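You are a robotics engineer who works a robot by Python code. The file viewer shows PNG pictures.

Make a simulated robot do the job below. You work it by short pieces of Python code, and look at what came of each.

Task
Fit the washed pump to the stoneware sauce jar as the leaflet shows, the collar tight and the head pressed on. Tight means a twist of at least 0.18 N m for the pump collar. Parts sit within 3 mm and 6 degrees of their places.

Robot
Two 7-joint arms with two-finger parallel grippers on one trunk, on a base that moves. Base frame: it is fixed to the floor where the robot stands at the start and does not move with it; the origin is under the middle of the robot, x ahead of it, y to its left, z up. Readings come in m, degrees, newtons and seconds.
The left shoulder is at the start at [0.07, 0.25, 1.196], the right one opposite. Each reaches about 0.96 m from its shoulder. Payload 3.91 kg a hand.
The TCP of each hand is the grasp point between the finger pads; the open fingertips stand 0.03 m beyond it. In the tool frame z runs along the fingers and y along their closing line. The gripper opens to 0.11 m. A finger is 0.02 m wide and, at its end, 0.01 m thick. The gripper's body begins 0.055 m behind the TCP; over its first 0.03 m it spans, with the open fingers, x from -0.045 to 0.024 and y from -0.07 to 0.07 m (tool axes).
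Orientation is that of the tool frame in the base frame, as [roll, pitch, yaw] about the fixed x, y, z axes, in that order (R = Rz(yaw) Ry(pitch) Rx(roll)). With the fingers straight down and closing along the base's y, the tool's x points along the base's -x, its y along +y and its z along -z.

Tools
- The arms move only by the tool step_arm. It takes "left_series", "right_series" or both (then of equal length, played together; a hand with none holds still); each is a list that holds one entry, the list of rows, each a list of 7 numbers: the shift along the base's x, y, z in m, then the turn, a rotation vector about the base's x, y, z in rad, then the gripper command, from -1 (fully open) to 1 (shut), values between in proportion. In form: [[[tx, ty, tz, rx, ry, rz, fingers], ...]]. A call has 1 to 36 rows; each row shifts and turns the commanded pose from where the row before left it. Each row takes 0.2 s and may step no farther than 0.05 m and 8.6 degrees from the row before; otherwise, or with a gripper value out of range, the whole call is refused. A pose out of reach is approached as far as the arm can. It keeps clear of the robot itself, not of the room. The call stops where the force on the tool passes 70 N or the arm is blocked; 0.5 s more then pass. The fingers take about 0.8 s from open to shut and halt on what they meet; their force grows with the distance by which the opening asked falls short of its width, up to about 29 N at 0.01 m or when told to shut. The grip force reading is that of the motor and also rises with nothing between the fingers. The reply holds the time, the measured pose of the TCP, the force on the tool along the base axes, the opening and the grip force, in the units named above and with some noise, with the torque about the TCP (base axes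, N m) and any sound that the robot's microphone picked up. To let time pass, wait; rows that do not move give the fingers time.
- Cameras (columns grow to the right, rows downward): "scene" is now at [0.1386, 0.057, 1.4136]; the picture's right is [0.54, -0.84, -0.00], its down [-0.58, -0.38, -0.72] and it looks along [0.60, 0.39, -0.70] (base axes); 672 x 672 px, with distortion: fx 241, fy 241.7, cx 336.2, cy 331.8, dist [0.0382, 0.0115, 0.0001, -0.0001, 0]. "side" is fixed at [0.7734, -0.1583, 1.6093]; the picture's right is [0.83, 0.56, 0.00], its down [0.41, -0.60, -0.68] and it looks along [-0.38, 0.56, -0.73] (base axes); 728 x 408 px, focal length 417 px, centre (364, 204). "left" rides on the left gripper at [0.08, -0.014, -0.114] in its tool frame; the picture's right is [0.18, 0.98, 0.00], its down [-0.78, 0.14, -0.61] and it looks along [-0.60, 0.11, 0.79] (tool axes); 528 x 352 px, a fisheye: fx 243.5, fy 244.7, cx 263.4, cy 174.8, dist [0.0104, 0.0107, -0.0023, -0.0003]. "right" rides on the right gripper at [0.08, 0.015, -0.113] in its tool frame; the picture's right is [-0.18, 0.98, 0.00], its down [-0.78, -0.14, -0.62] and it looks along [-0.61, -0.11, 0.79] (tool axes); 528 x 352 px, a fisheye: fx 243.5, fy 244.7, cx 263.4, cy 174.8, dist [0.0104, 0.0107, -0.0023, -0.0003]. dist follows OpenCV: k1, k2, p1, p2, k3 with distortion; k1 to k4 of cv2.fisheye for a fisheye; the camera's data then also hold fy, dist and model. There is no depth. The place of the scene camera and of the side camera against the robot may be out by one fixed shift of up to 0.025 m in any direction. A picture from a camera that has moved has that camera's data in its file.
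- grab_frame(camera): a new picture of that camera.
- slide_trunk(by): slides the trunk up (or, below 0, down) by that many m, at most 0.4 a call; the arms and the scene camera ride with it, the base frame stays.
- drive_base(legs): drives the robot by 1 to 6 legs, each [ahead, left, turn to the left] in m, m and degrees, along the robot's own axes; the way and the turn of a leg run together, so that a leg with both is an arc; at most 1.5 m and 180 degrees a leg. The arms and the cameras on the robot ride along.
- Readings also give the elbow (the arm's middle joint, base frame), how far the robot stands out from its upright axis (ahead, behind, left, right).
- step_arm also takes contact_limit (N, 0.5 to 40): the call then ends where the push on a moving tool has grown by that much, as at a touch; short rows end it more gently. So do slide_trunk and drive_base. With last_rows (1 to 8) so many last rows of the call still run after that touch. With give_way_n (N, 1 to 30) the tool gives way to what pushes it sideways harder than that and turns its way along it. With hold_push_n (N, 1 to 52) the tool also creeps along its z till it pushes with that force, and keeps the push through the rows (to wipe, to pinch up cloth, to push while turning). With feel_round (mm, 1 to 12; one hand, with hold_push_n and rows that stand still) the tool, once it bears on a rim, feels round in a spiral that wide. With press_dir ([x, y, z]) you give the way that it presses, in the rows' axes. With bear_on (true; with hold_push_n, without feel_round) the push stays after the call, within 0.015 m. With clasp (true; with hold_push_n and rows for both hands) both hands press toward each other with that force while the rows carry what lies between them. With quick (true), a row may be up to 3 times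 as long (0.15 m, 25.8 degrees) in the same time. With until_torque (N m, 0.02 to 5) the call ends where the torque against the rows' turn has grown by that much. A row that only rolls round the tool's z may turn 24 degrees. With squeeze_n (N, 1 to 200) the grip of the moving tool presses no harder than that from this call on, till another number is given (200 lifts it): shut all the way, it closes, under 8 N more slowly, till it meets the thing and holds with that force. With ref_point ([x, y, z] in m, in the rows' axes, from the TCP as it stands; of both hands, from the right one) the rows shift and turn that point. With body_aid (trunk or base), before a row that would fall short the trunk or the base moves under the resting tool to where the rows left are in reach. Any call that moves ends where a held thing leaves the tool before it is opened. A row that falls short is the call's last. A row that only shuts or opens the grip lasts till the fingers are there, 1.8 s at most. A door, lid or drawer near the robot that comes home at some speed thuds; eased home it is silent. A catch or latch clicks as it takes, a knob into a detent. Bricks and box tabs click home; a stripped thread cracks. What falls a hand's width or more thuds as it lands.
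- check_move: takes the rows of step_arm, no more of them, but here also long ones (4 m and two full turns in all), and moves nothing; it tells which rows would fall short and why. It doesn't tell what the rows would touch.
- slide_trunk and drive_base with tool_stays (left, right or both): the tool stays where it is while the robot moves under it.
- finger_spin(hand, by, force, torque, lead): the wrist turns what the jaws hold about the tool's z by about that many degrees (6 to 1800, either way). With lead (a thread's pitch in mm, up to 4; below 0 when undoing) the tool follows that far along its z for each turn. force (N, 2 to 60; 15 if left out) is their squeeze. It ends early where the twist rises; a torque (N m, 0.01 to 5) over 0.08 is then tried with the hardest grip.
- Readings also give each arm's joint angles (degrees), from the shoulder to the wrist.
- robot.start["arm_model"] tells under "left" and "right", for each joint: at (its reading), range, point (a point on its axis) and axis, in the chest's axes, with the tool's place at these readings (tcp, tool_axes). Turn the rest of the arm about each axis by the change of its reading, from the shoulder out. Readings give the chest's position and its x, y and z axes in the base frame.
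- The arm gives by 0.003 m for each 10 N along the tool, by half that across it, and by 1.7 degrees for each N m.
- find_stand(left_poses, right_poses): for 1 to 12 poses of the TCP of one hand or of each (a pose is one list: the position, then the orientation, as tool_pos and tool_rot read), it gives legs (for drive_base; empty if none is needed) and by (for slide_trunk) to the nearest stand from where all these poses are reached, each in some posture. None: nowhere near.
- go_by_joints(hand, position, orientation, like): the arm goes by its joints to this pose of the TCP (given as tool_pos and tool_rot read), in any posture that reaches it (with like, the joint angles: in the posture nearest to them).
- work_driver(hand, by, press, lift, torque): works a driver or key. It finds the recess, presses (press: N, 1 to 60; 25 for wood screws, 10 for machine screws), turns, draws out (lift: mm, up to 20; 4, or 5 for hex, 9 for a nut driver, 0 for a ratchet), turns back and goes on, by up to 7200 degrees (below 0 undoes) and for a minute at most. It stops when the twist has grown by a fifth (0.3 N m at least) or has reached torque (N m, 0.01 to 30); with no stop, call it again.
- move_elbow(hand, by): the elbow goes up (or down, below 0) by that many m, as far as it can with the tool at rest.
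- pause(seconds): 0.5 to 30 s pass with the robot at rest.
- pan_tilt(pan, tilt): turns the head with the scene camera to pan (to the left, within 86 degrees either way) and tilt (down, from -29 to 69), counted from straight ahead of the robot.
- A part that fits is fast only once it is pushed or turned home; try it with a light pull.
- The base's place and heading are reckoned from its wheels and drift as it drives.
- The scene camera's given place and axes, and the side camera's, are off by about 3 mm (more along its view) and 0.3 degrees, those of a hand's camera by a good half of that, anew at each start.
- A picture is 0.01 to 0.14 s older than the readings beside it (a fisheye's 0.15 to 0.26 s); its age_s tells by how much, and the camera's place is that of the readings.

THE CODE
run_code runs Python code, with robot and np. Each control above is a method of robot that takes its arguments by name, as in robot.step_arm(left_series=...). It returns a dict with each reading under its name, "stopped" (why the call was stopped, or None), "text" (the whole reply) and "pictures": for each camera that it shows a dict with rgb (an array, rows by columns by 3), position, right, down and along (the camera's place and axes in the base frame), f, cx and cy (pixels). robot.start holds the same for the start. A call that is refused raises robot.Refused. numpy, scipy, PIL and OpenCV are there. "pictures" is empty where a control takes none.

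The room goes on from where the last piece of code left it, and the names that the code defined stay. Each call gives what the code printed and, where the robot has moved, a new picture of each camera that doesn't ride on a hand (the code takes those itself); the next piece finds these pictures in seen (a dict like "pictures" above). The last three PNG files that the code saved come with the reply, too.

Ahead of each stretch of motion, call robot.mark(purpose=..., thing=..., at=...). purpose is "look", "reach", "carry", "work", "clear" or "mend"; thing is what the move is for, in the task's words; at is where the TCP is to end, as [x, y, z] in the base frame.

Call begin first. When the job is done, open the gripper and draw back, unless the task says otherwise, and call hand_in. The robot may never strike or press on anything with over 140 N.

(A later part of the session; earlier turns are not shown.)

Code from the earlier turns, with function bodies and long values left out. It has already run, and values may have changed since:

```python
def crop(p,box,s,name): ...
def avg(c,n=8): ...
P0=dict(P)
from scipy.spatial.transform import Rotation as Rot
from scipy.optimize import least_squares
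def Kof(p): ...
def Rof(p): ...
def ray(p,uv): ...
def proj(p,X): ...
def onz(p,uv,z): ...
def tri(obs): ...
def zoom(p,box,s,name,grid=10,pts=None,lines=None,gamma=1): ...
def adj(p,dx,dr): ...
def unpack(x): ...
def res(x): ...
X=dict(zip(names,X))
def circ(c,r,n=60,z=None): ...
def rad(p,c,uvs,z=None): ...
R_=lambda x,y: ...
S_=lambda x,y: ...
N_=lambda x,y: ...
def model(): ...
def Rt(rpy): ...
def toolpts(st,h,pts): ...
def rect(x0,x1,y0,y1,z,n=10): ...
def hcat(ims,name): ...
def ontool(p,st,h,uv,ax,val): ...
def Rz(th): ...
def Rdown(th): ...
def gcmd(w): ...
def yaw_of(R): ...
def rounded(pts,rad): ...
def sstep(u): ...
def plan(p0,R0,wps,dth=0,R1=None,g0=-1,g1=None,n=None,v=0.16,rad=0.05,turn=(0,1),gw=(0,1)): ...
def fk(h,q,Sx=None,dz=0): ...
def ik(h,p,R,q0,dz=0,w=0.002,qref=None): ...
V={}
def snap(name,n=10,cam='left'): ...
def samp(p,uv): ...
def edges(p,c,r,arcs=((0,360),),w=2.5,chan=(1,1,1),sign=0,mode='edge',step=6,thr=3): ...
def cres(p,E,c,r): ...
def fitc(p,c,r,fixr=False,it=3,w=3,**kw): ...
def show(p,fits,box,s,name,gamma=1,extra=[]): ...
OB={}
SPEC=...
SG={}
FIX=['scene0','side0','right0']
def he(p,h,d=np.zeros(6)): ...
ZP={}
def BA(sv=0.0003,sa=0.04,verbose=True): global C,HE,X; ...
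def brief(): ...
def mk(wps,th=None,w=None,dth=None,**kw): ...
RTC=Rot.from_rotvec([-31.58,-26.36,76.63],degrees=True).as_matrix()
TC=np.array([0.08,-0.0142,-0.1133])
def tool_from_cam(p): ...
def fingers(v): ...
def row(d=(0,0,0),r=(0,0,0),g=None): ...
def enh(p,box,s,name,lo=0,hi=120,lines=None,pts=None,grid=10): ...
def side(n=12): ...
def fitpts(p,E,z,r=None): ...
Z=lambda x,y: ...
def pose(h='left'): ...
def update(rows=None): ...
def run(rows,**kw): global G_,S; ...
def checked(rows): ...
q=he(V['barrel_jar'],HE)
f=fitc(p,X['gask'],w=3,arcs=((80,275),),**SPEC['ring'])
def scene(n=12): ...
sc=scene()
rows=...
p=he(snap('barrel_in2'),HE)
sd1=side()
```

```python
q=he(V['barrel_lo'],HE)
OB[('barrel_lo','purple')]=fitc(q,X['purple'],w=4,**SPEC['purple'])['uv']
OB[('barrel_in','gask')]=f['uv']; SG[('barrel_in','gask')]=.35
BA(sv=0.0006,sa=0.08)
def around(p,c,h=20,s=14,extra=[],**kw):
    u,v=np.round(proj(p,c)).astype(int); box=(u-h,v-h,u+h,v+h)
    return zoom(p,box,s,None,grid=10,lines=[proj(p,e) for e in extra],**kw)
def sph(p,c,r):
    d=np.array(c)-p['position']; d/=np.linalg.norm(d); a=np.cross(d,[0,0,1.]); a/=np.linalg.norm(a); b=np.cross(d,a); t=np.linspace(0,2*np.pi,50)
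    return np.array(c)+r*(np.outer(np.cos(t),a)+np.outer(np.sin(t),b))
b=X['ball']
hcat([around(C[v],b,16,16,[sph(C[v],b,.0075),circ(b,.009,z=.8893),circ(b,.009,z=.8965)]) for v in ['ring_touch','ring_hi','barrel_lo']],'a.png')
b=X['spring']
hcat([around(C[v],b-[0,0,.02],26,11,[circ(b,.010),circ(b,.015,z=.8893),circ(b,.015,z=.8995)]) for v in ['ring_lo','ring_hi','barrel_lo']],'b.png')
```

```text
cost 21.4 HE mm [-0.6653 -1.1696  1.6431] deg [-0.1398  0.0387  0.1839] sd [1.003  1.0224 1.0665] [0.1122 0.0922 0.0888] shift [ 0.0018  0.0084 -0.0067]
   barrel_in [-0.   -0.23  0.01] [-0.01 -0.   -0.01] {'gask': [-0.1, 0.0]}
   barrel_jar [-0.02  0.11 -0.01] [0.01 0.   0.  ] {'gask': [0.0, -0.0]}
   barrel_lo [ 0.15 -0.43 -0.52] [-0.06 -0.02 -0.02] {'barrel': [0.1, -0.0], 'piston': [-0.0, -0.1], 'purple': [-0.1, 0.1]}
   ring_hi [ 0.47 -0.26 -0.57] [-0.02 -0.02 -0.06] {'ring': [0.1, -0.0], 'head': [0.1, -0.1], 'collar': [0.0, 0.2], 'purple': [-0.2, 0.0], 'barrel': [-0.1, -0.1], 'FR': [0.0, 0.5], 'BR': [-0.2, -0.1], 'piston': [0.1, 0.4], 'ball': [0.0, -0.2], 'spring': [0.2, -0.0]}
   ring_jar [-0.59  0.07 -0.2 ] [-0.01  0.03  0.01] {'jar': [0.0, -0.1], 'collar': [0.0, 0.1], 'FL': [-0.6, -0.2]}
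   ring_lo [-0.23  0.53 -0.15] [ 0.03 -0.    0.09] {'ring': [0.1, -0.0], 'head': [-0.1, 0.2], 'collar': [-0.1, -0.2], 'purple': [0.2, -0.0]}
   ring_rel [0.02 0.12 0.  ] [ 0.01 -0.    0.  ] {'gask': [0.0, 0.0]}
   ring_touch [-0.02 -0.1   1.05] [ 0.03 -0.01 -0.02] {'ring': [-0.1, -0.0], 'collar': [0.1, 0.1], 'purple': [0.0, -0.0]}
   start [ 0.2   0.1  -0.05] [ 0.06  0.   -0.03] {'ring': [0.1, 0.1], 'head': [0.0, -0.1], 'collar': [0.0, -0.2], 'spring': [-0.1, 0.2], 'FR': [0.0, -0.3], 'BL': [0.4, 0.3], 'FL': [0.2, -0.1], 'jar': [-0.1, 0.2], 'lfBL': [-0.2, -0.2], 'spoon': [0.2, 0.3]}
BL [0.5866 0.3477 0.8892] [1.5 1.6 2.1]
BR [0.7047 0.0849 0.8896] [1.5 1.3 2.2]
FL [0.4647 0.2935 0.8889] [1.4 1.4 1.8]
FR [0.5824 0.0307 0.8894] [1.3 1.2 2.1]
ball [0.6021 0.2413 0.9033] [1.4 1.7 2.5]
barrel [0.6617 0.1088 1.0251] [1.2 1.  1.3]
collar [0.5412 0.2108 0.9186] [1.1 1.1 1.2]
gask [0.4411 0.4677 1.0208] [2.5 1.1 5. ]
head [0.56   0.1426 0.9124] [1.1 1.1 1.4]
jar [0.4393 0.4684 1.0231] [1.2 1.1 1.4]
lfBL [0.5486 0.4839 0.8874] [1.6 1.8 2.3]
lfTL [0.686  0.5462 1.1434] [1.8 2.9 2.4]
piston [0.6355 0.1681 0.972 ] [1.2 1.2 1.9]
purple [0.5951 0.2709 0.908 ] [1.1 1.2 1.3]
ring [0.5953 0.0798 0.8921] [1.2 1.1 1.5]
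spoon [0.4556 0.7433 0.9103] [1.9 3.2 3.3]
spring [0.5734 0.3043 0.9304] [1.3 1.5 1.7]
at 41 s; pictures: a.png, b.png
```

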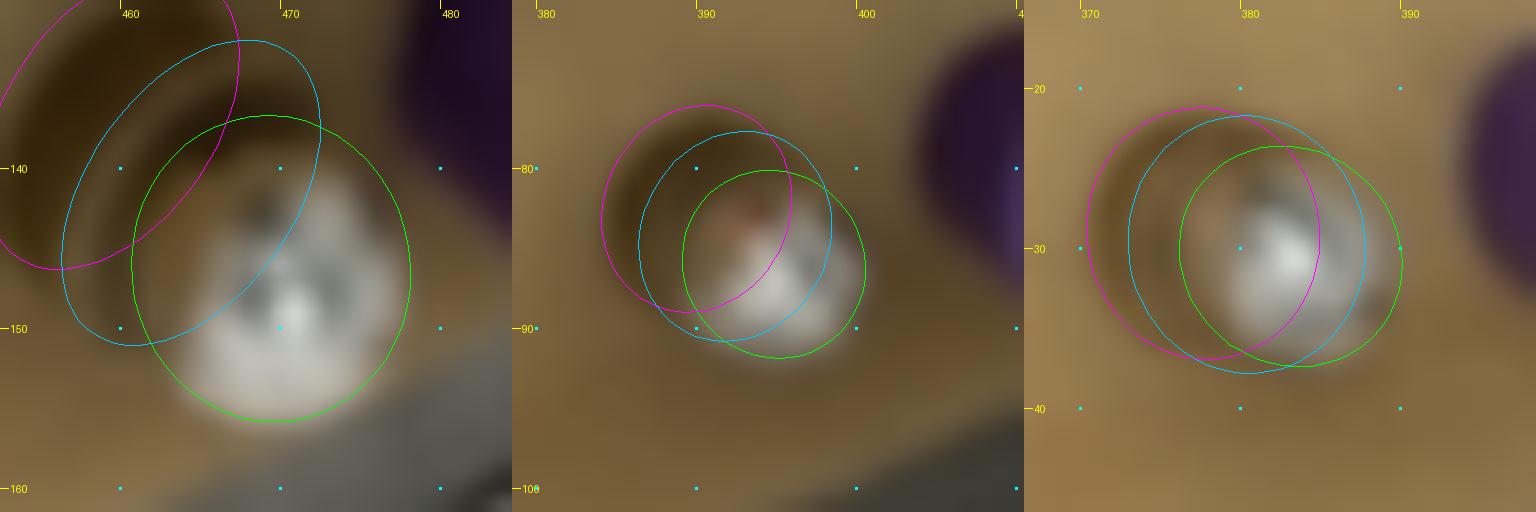

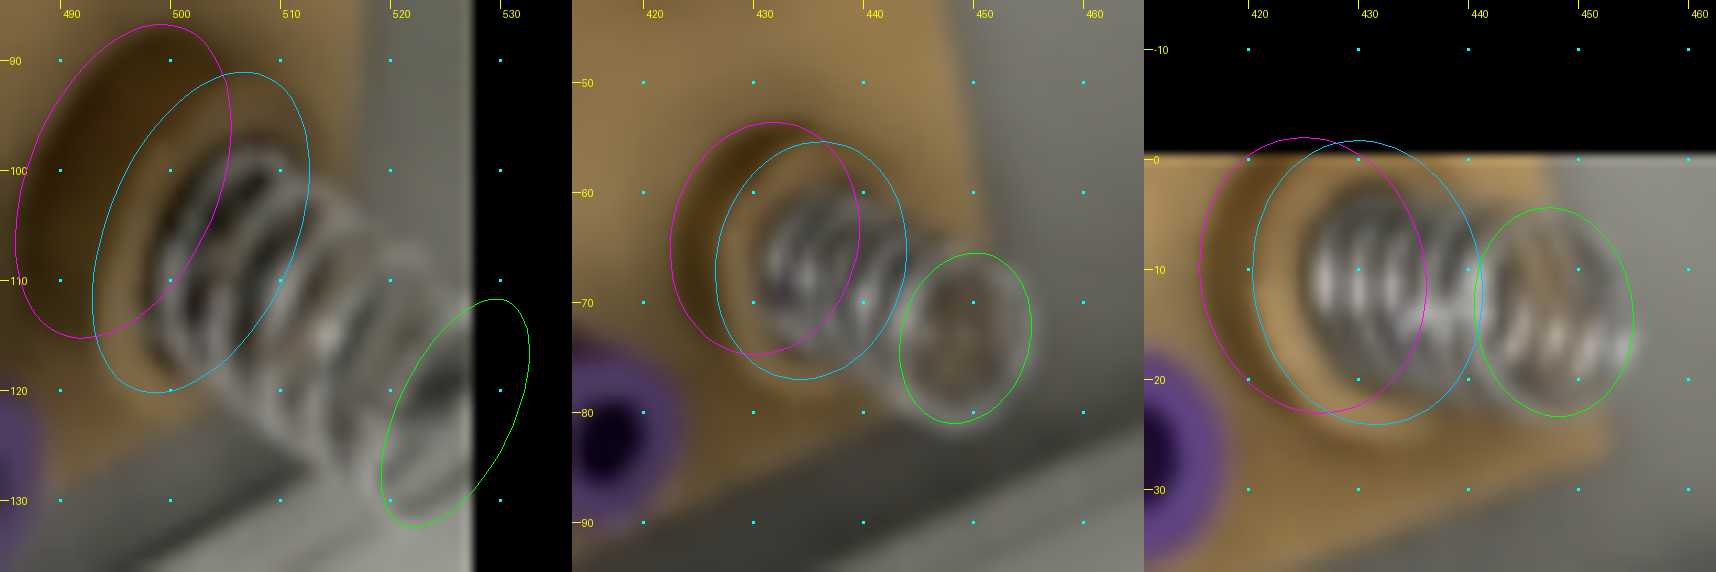

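```python
import inspect
def camtool(h):
    q=dict(V['ring_jar']); q['position']=TC.copy(); q['right'],q['down'],q['along']=RTC.T
    return he(q,h)
HELD=[((261.98,142.02),0.0273),((261.2,148.4),0.0214)]
def BA(sv=0.0006,sa=0.08,verbose=True,only=None):
    global HE,C,X
    pn=sorted({k[1] for k in OB}); vn=sorted({k[0] for k in OB}-set(FIX))
    x0=np.r_[np.zeros(6+18+3+6*len(vn)),np.ravel([X[n] for n in pn])]
    byv={v:[k for k in OB if k[0]==v] for v in vn+FIX}
    def un(x):
        Cc={v:adj(V[v],x[6+6*i:9+6*i]+(x[24:27] if i<2 else 0),x[9+6*i:12+6*i]) for i,v in enumerate(FIX)}
        for i,v in enumerate(vn): Cc[v]=he(V[v],x[:6],x[27+6*i:33+6*i])
        return Cc,dict(zip(pn,x[27+6*len(vn):].reshape(-1,3)))
    def res(x):
        Cc,Xx=un(x); r=[]
        for v,ks in byv.items():
            r.append(((proj(Cc[v],np.array([Xx[k[1]] for k in ks]))-np.array([OB[k] for k in ks]))/np.array([SG.get(k,.25) for k in ks])[:,None]).ravel())
        r+=[x[:3]/.0013,x[3:6]/np.radians(.17),x[24:27]/.015]
        for i in range(3):
            k=1 if i<2 else .7; r+=[x[6+6*i:9+6*i]/(.0022*k),x[9+6*i:12+6*i]/np.radians(.27*k)]
        d=x[27:27+6*len(vn)].reshape(-1,6); r+=[d[:,:3].ravel()/sv,d[:,3:].ravel()/np.radians(sa)]
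        r.append(np.array([(Xx[n][2]-z)/s for n,(z,s) in ZP.items()]))
        ct=camtool(x[:6]); r.append(np.array([onz(ct,uv,z)[1]/.0003 for uv,z in HELD]))
        return np.concatenate(r)
    s=least_squares(res,x0,x_scale=1e-3,max_nfev=6); Cc,Xx=un(s.x); C=Cc; X=dict(X); X.update(Xx); HE=s.x[:6]
    sd=np.sqrt(np.diag(np.linalg.inv(s.jac.T@s.jac)))
    print('cost',round(s.cost,1),'HE mm',HE[:3]*1e3,'deg',np.degrees(HE[3:]),'sd',sd[:3]*1e3,np.degrees(sd[3:6]))
    if verbose:
        for i,v in enumerate(vn):
            if only is None or v in only: print('  ',v,(s.x[27+6*i:30+6*i]*1e3).round(2),np.degrees(s.x[30+6*i:33+6*i]).round(2),{k[1]:np.round(proj(C[v],X[k[1]])-OB[k],1).tolist() for k in byv[v]})
        for n,e in zip(pn,sd[27+6*len(vn):].reshape(-1,3)):
            if only is None or n in only: print(n,X[n],(e*1e3).round(1))
OB[('ring_touch','ball')]=np.array([469.3,147.2]); SG[('ring_touch','ball')]=.4
OB[('barrel_lo','ball')]=np.array([382.8,31.0]); SG[('barrel_lo','ball')]=.4
OB[('barrel_lo','spring')]=np.array([447.8,14]); SG[('barrel_lo','spring')]=.5
ZP['gask']=(1.0255,.001)
BA(only=['ball','purple','spring','piston','collar','head','jar','gask','FL','FR'])
p0,_=pose(); b=X['ball']; tg=np.array([b[0],b[1],0.945])
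robot.mark(purpose='clear',thing='pump barrel',at=[float(a) for a in p0+[0,0,.03]])
g=gcmd(.040); G_=g
rows,PP=mk([p0+[0,0,.045],[0.50,0.375,1.10],[tg[0]-.004,tg[1],1.0],tg],th=-52,w=0.027,n=18,rad=[.028,.06,.04],gw=(.45,.75),turn=(.15,.85))
rows=[row(g=g),row(g=g)]+rows; G_=1; print(PP)
checked(rows)
run(rows[:2]); snap('barrel_rel')
robot.mark(purpose='reach',thing='valve ball',at=[float(b[0]),float(b[1]),0.9285])
run(rows[2:])
p=he(snap('ball_lo'),HE)
show(p,[],(200,70,340,190),9,'a.png',extra=fingers('ball_lo')+[sph(p,b,.007),circ(b,.009,z=.8965),circ(X['purple'],.011)])
crop(p,(0,0,528,352),2.5,'b.png')
```

```text
cost 22.4 HE mm [ 0.3524 -0.7004  1.3033] deg [-0.1391  0.0616  0.1809] sd [0.3648 1.0355 1.0813] [0.1103 0.0911 0.089 ]
FL [0.4649 0.2946 0.8894] [1.4 1.  1.8]
FR [0.5827 0.0317 0.8898] [1.3 0.8 2.1]
ball [0.6026 0.2419 0.9044] [1.2 0.8 1.4]
collar [0.5414 0.2119 0.9191] [1.1 0.6 1.2]
gask [0.4396 0.469  1.0253] [1.3 0.6 1. ]
head [0.5602 0.1436 0.9129] [1.1 0.5 1.4]
jar [0.4394 0.4695 1.0237] [1.3 0.6 1.5]
piston [0.6358 0.1692 0.9725] [1.3 0.7 1.9]
purple [0.5953 0.272  0.9085] [1.2 0.7 1.3]
spring [0.5737 0.3054 0.9309] [1.2 1.1 1.6]
[[0.4386 0.4698 1.0601]
 [0.4386 0.4698 1.0636]
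 [0.4386 0.4698 1.0734]
 [0.4394 0.4685 1.0886]
 [0.4468 0.4571 1.1024]
 [0.4598 0.437  1.1033]
 [0.4747 0.4141 1.1019]
 [0.491  0.3897 1.0972]
 [0.508  0.3651 1.088 ]
 [0.5249 0.3414 1.0745]
 [0.5413 0.3192 1.0581]
 [0.5573 0.2977 1.0419]
 [0.5724 0.2772 1.0266]
 [0.586  0.2592 1.0113]
 [0.5953 0.2476 0.9924]
 [0.6    0.2427 0.9735]
 [0.6017 0.2419 0.9582]
 [0.6024 0.2419 0.9484]
 [0.6026 0.2419 0.945 ]]
t 42.1 stop None pos [0.4387, 0.4692, 1.0603] rot [-179.9, -0.2, 163.6] F [-0.2, 0.1, -0.6] T [-0.01, -0.02, -0.01] w 0.0398 gf 0.0 q [100.6, 86.4, -91.8, 118.5, 94.6, -97.3, 16.1] chest [0.0043, 0.001, 1.1952]
  >> left joints allow a turn about the tool's z of: [180.0, -150.0]
   est [0.4385 0.4695 1.0601] meas-pred mm [-0.3 -0.8 -0. ] yaw -16.35 z [-0.0023  0.0016 -1.    ]
t 46.7 stop None pos [0.602, 0.2429, 0.9431] rot [-179.9, 0.3, 128.2] F [-0.9, 0.0, -0.7] T [0.01, -0.02, 0.0] w 0.0278 gf 0.0 q [87.9, 46.1, -96.0, 99.0, 87.3, -82.4, 1.3] chest [0.0045, -0.0003, 1.1962]
  >> left joints allow a turn about the tool's z of: [170.0, -170.0]
   est [0.6026 0.2418 0.9438] meas-pred mm [ 0.1  0.3 -1.6] yaw -51.9 z [ 0.0006 -0.003  -1.    ]
at 47 s; pictures: scene, side, a.png, b.png
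```

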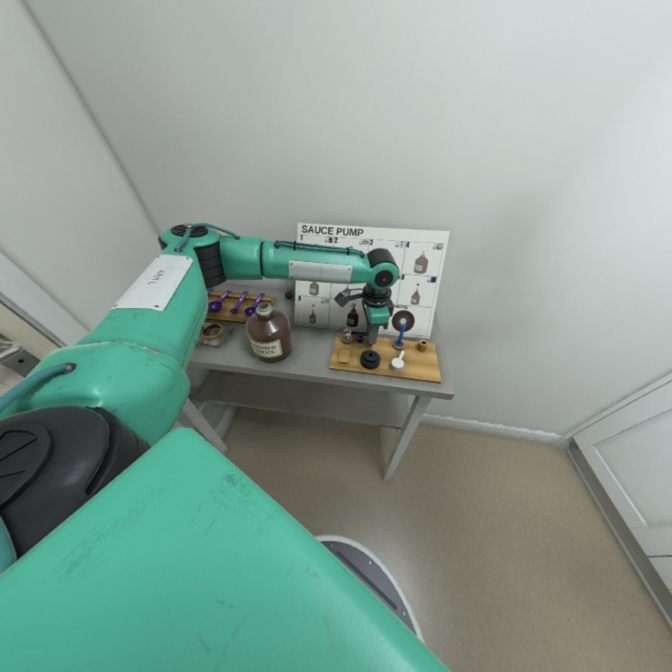

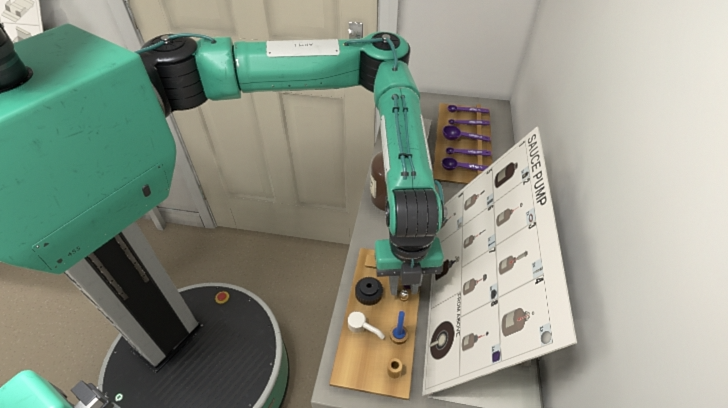

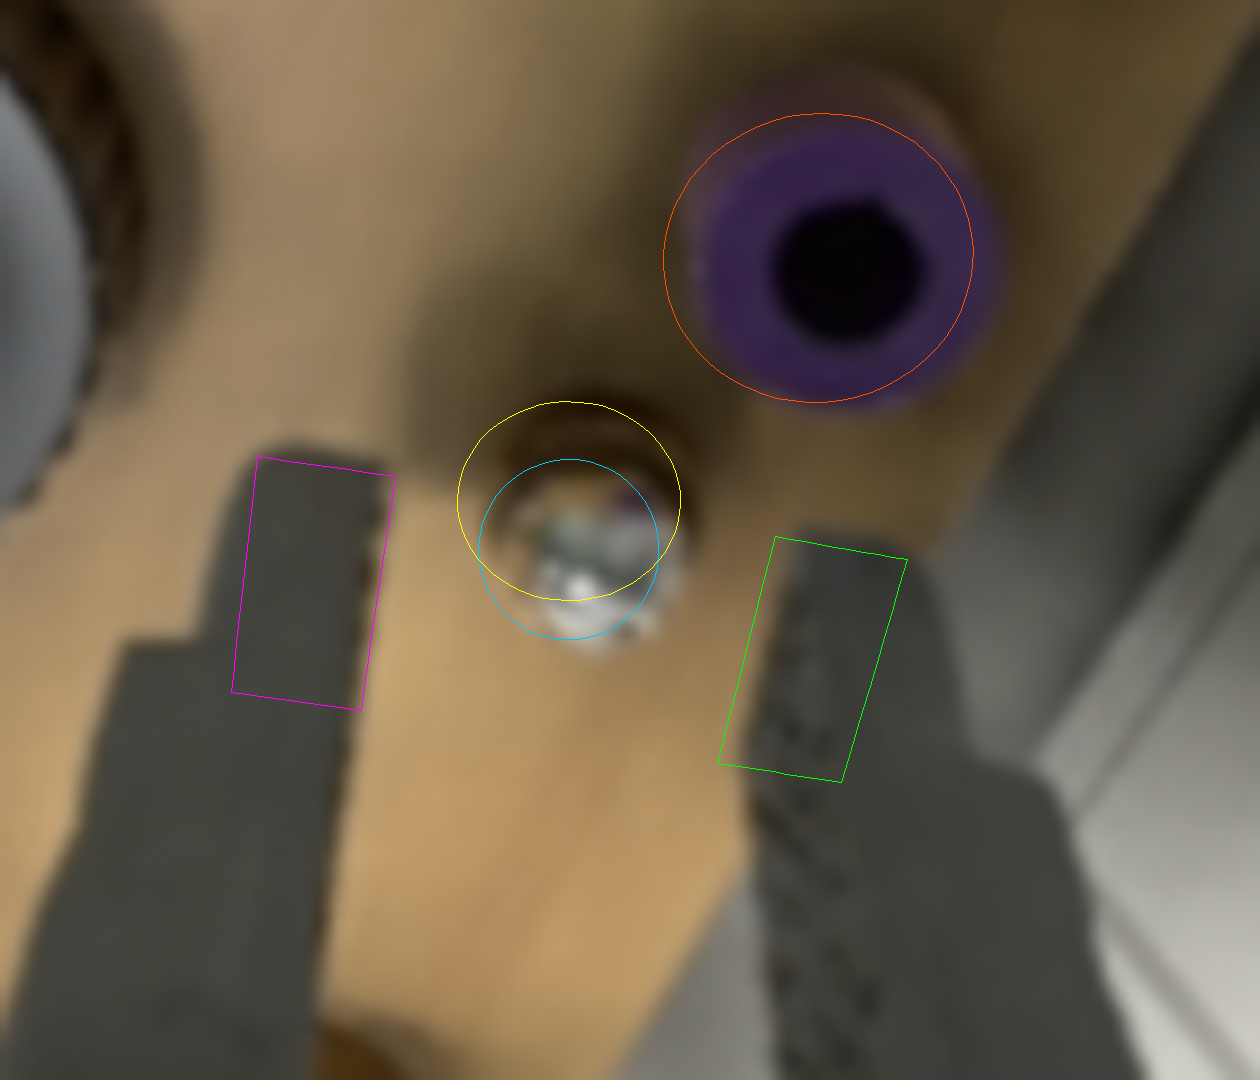

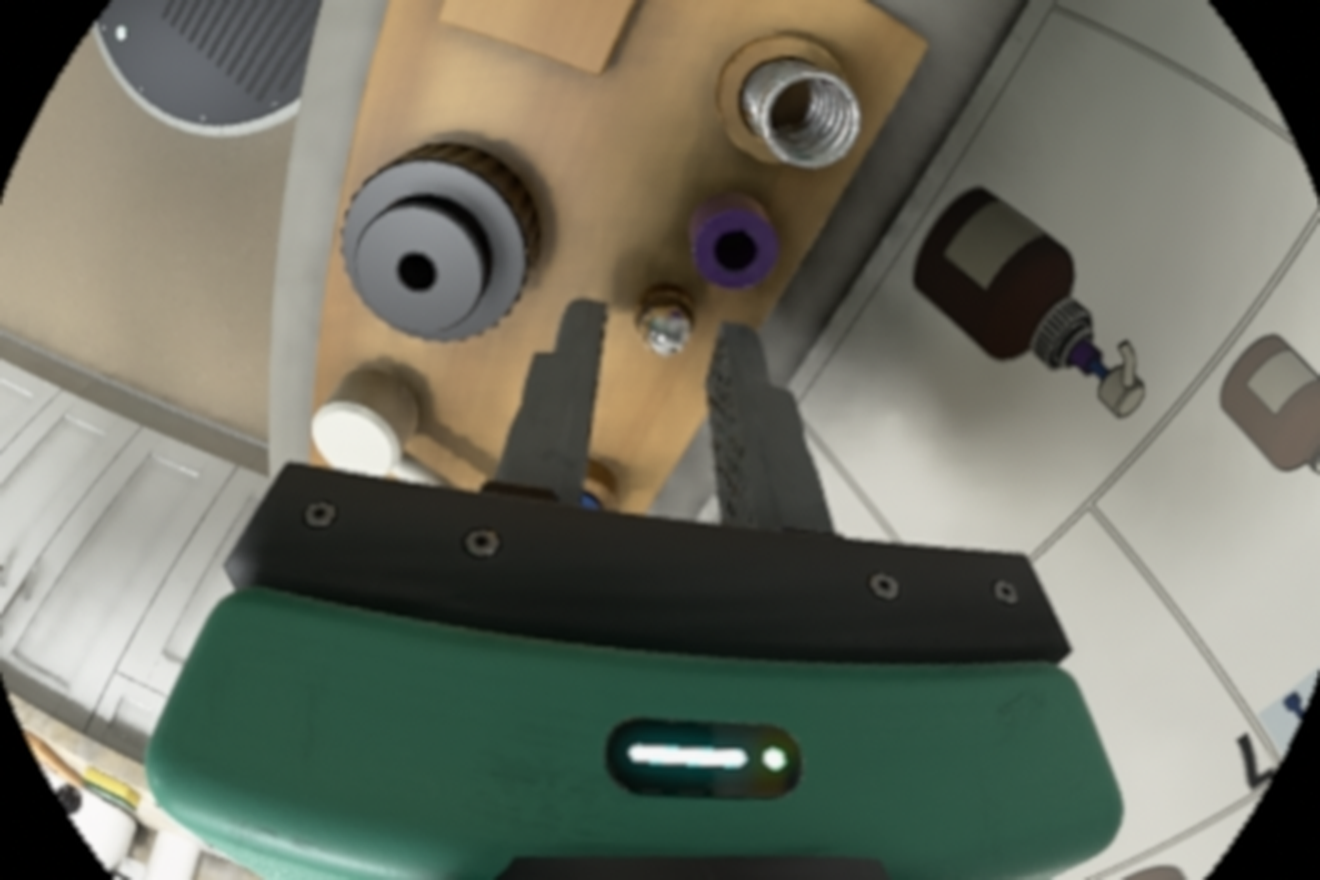

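```python
v='ball_lo'; p=he(V[v],HE)
for n in ['purple','collar']:
    f=fitc(p,X[n]+[.002,.001,0],w=4,**SPEC[n]); OB[(v,n)]=f['uv']; print(n,f['c'],f['r'],f['rms'])
OB[(v,'ball')]=np.array([200+594/9-.5,70+564/9-.5]); SG[(v,'ball')]=.4
OB[(v,'BL')]=np.array([928/2.5-.5,45/2.5-.5]); SG[(v,'BL')]=.7
BA(sv=0.0007,only=[v,'ball','purple','spring','piston','collar','head','jar','gask','FL','BL'])
def tool_from_adj(pc):
    ct=camtool(HE); R=Rof(pc)@Rof(ct).T; return pc['position']-R@ct['position'],R
t,R=tool_from_adj(C[v]); print(t,(X['ball']-t)*1e3)
b=X['ball']; s_=X['spring']
hcat([around(C[v],b,20,18,[sph(C[v],b,.007),circ(b,.009,z=.8975)]),around(C[v],s_-[0,0,.015],36,12,[circ(s_,.010),circ(s_,.015,z=.9)])],'a.png')
crop(V[v],(355,65,470,180),9,'b.png')
```

```text
purple [0.5973 0.273  0.9085] 0.005402244987415666 0.14750689517717647
collar [0.5437 0.2135 0.9191] 0.005211728513523952 0.0722664273167084
cost 25.0 HE mm [0.0824 0.2792 1.9687] deg [-0.1802  0.0514  0.199 ] sd [0.345  0.9469 0.9889] [0.1096 0.0905 0.0895]
   ball_lo [-1.21 -0.25  0.26] [-0.01  0.04 -0.01] {'purple': [0.0, 0.0], 'collar': [-0.1, 0.0], 'ball': [-0.0, -0.2], 'BL': [0.1, -0.2]}
BL [0.5888 0.3483 0.8896] [1.1 1.  2.1]
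FL [0.4665 0.2944 0.8891] [1.2 1.  1.8]
ball [0.6042 0.2412 0.9048] [0.9 0.6 1.3]
collar [0.5431 0.2118 0.9189] [0.8 0.6 1.2]
gask [0.4409 0.4686 1.0254] [1.2 0.6 1. ]
head [0.5618 0.1433 0.9128] [0.9 0.5 1.4]
jar [0.441  0.4694 1.0234] [1.1 0.6 1.5]
piston [0.6373 0.1688 0.9726] [1.  0.7 1.9]
purple [0.5969 0.2716 0.9086] [0.9 0.6 1.2]
spring [0.5753 0.3051 0.9308] [1.  1.  1.6]
[0.602  0.2406 0.944 ] [  2.2445   0.6229 -39.1985]
at 47 s; pictures: a.png, b.png
```

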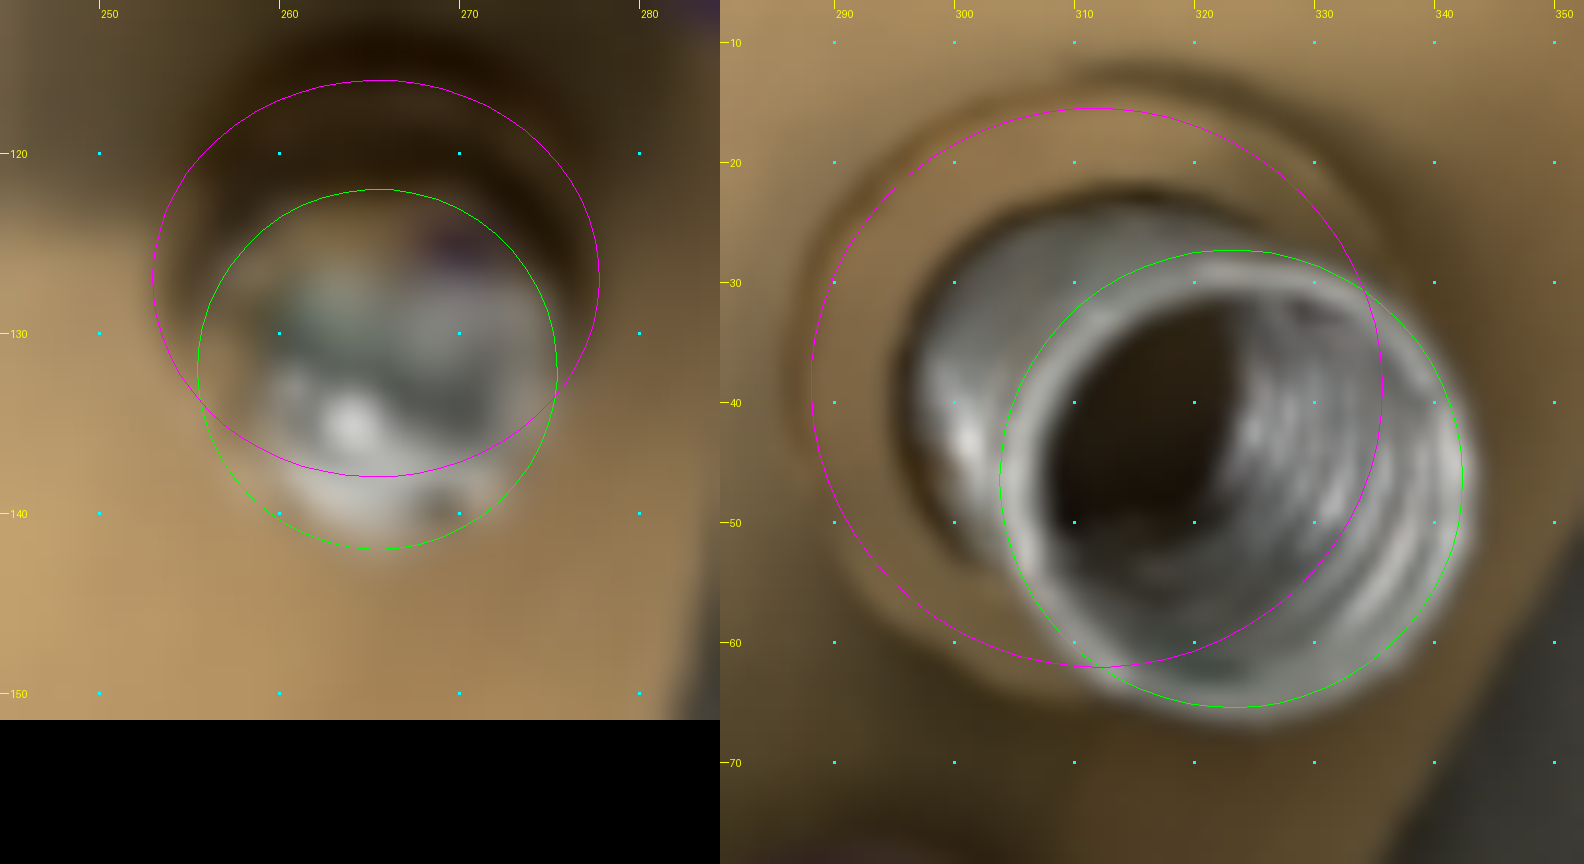

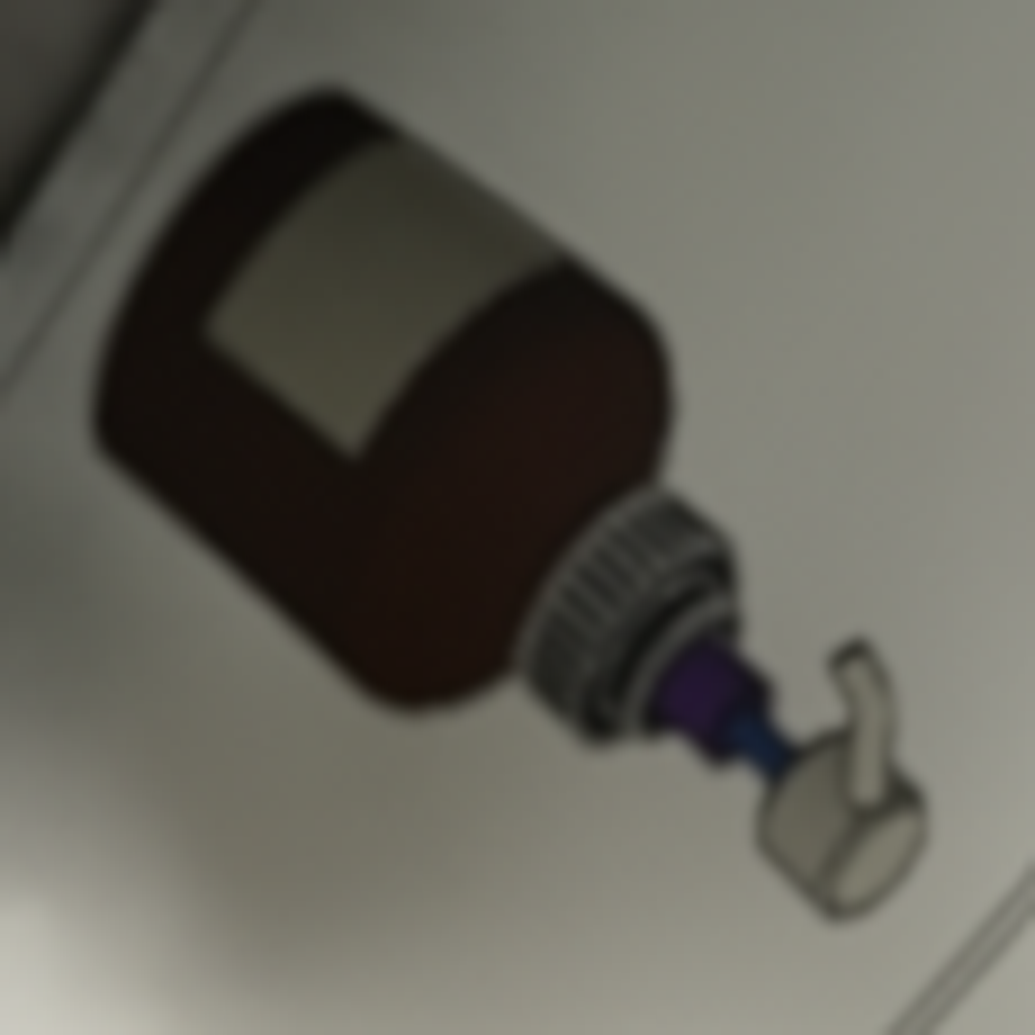

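```python
OB[('ball_lo','spring')]=np.array([323.8,47.3]); SG[('ball_lo','spring')]=.5
p0,_=pose(); rows,_=mk([p0+[.0021,.0007,-.005],p0+[.0021,.0007,-.0138]],w=0.022,n=4,rad=.003)
run(rows+[row(g=gcmd(.022)),row(g=1)],squeeze_n=7.5)
v='ball_held'; p=he(snap(v),HE)
show(p,[],(200,70,340,190),9,'a.png',extra=fingers(v)+[sph(p,X['ball'],.007)])
```

```text
t 48.7 stop None pos [0.6036, 0.241, 0.9312] rot [179.7, 0.2, 128.3] F [-0.2, -0.4, 0.9] T [0.0, -0.02, 0.0] w 0.013 gf 7.0 q [86.8, 45.8, -96.3, 98.3, 86.2, -81.6, 1.2] chest [0.0045, -0.0002, 1.1962]
  >> left joints allow a turn about the tool's z of: [170.0, -170.0]
   est [0.6045 0.242  0.9305] meas-pred mm [-0.4 -1.1  1. ] yaw -51.82 z [ 0.0021 -0.0017 -1.    ]
at 49 s; pictures: scene, side, a.png
```

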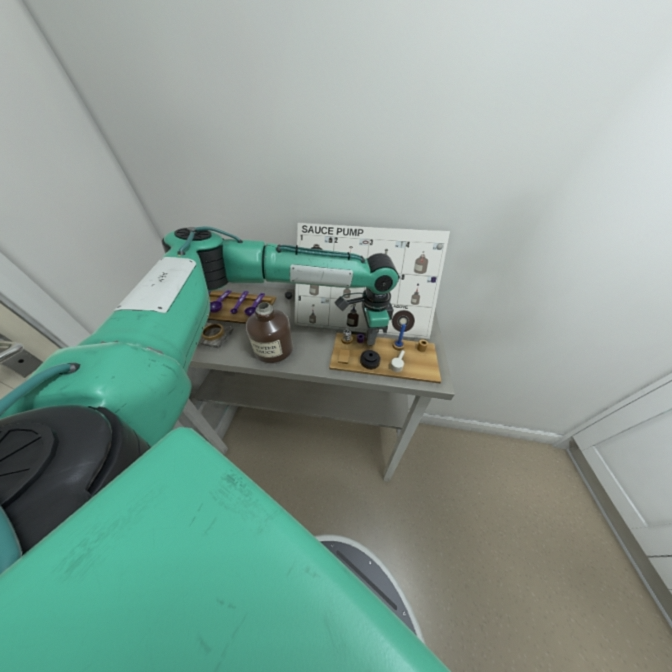

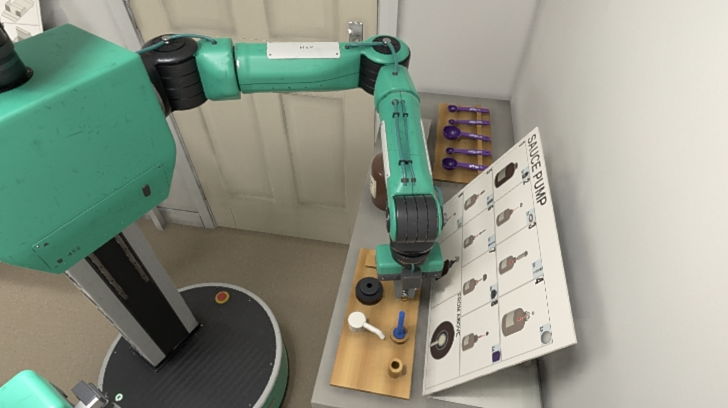

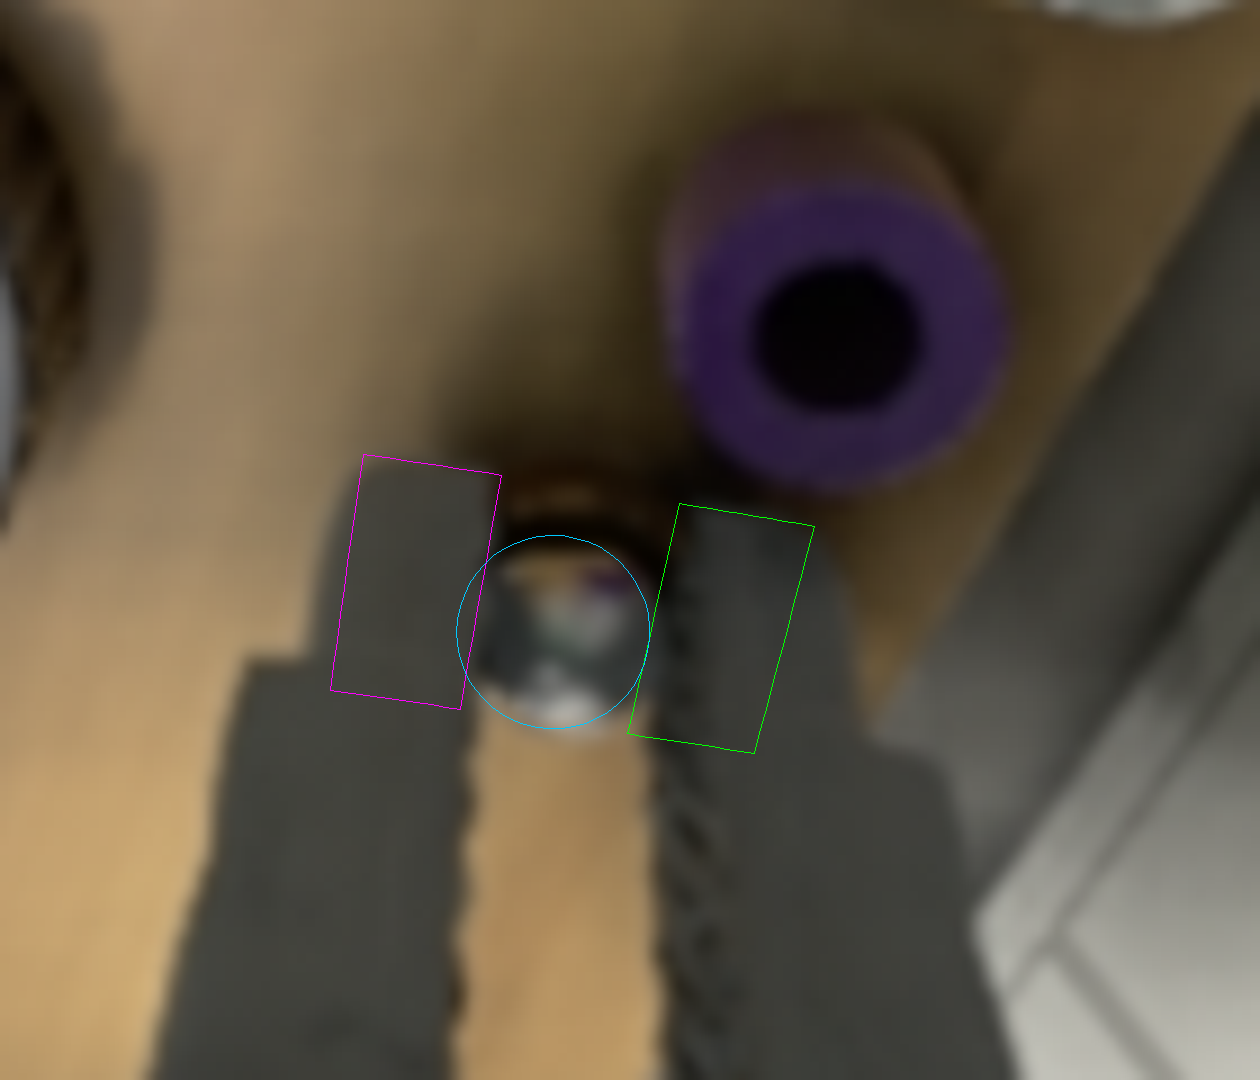

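```python
for n in ['purple','collar']:
    f=fitc(p,X[n],w=4,**SPEC[n]); OB[(v,n)]=f['uv']
p0,_=pose(); JT=np.array([0.440,0.4692])
rows,PP=mk([p0+[0,0,.08],[0.505,0.37,1.115],[*JT,1.115],[*JT,1.073]],th=-52,n=19,rad=[.05,.06,.03]); checked(rows)
robot.mark(purpose='carry',thing='valve ball into the barrel',at=[*map(float,JT),1.073])
run(rows)
v='ball_jar'; p=he(snap(v),HE); sd1=side()
X['bt']=np.array([0.4405,0.469,1.039])
hcat([show(p,[],(212,75,312,180),9,None,extra=[circ(X['bt'],.0123)],gamma=.7),show(sd1,[],(372,115,422,175),16,None)],'a.png')
crop(p,(0,0,528,352),2.5,'b.png')
```

```text
t 53.5 stop None pos [0.4397, 0.4704, 1.0745] rot [179.8, 0.2, 128.3] F [0.6, 0.0, -0.7] T [-0.02, 0.04, 0.01] w 0.013 gf 6.7 q [97.6, 86.0, -86.5, 117.8, 95.5, -99.1, -19.5] chest [0.0047, 0.0006, 1.197]
  >> left joints allow a turn about the tool's z of: [150.0, -190.0]
   est [0.44   0.4699 1.0745] meas-pred mm [0. 1. 2.] yaw -51.87 z [ 0.0026 -0.0007 -1.    ]
at 54 s; pictures: scene, side, a.png, b.png
```

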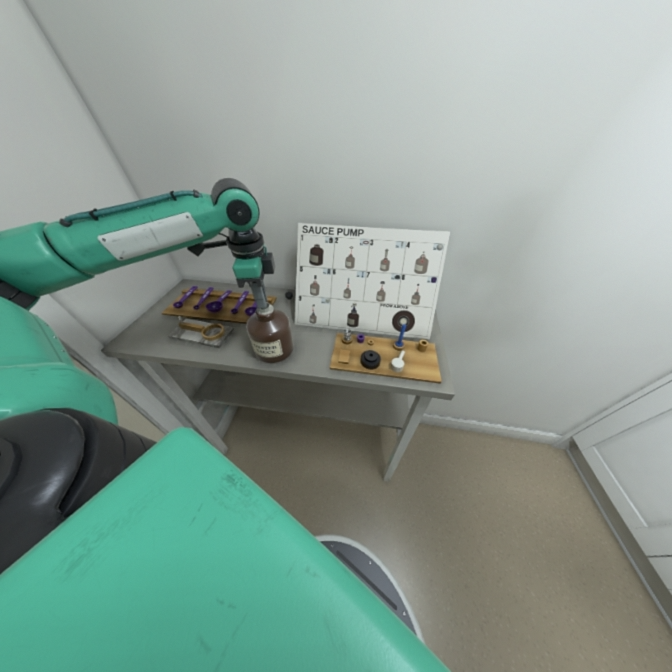

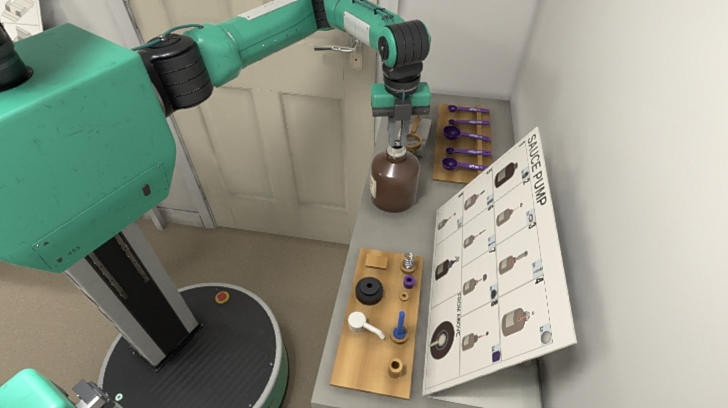

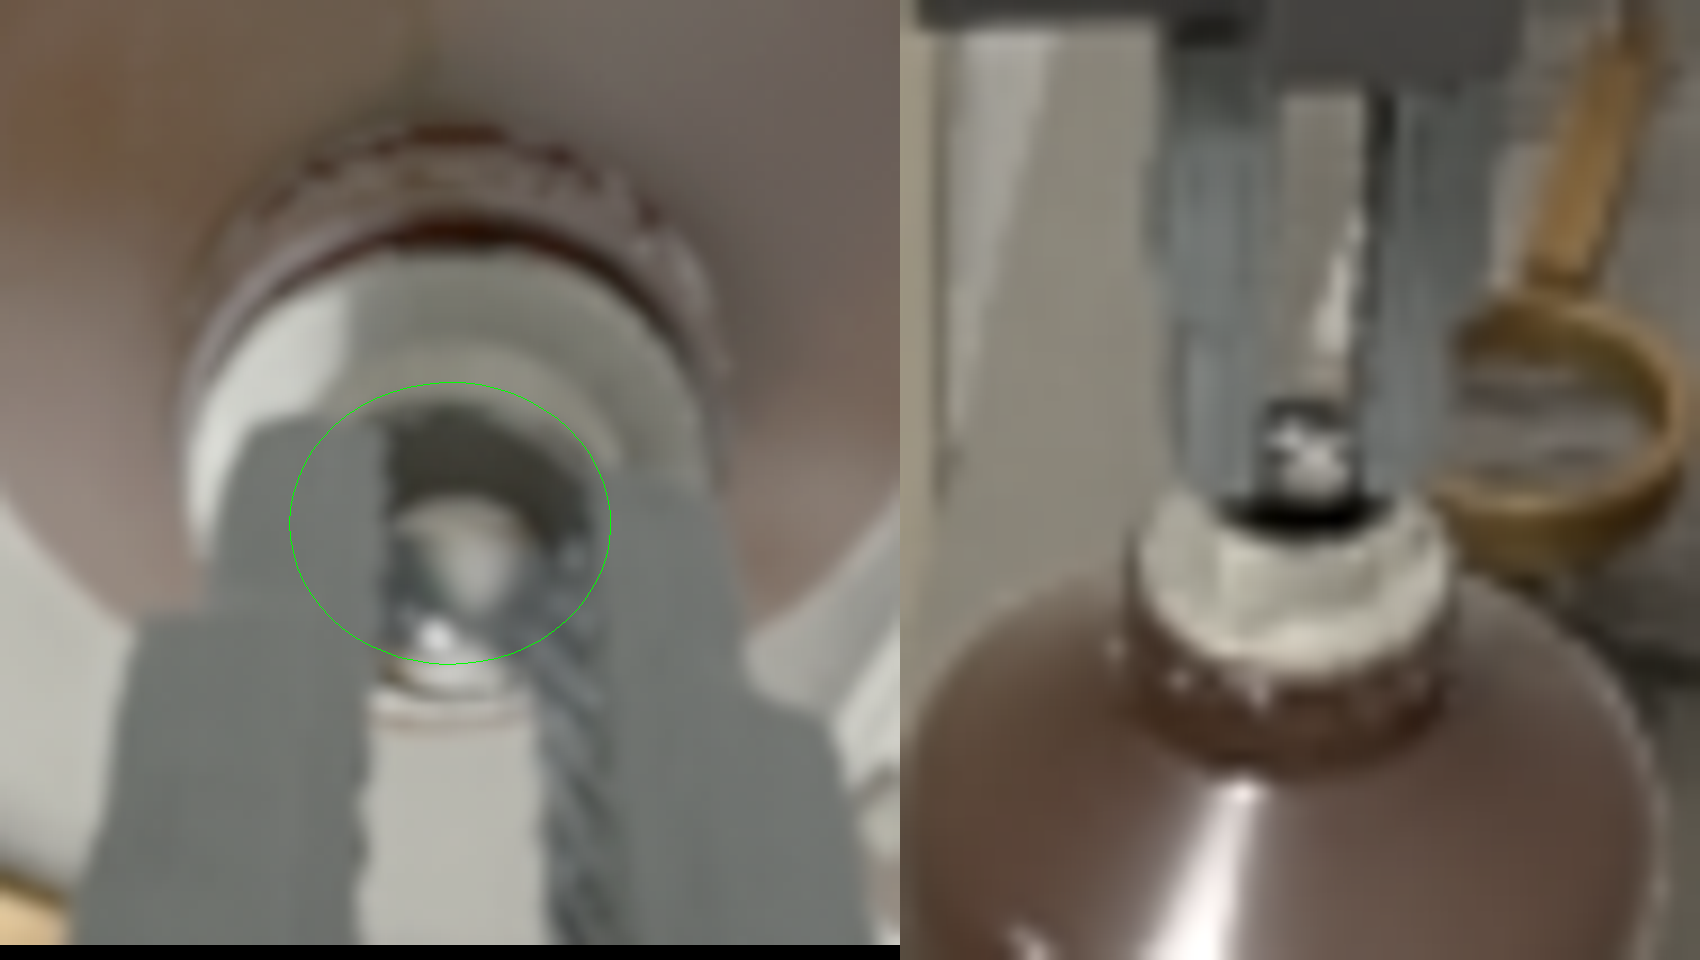

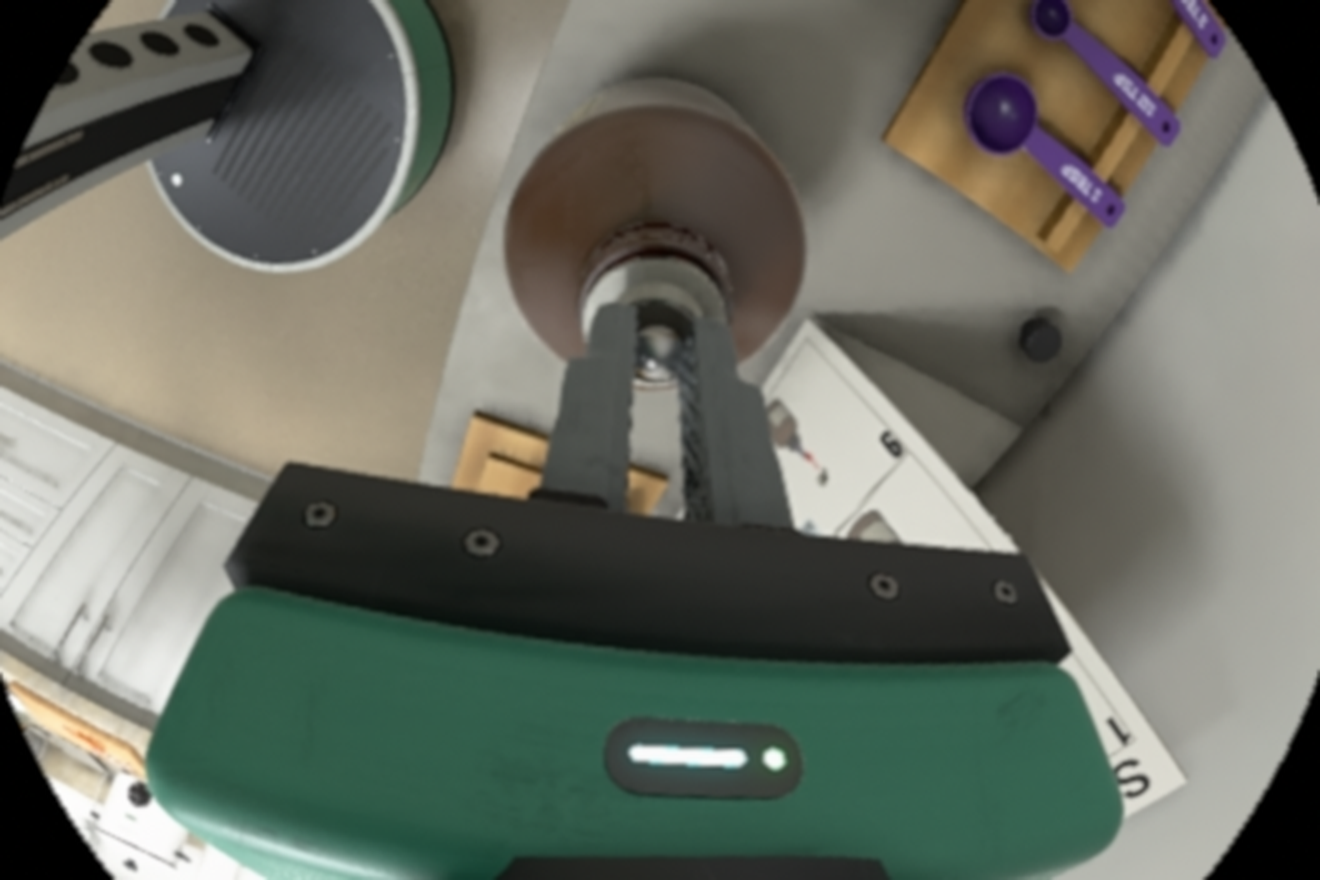

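```python
ct=camtool(HE)
print(onz(ct,(261.3,135.5),.0345),onz(ct,(262.3,140.5),.0255))
g=gcmd(.030)
run([row((0,-.001,-.002)),row(),row(g=gcmd(.018)),row(g=gcmd(.022)),row(g=g),row(g=g)])
v='ball_rel'; p=he(snap(v),HE); sd1=side()
f=fitc(p,X['bt']+[.001,-.001,0],w=4,arcs=((90,180),(260,370)),**SPEC['barrel']); print(f['c'],f['r'],f['uv'])
hcat([show(p,[f],(212,75,312,180),9,None,gamma=.7),show(sd1,[],(372,115,422,175),16,None)],'a.png')
```

```text
[-0.0014 -0.0006  0.0345] [ 0.     -0.0001  0.0255]
t 55.1 stop None pos [0.4397, 0.4698, 1.0732] rot [180.0, 0.1, 128.3] F [0.8, 0.6, -0.4] T [0.0, -0.05, -0.03] w 0.0299 gf 0.0 q [97.3, 86.0, -86.6, 118.0, 95.5, -98.9, -19.4] chest [0.0047, 0.0006, 1.197]
  >> left joints allow a turn about the tool's z of: [150.0, -190.0]
   est [0.4401 0.4692 1.0726] meas-pred mm [0.1 0.5 0.4] yaw -51.83 z [ 0.0022 -0.0014 -1.    ]
[0.4421 0.4685 1.039 ] 0.012365199725074012 [263.3074 136.4019]
at 55 s; pictures: scene, side, a.png
```

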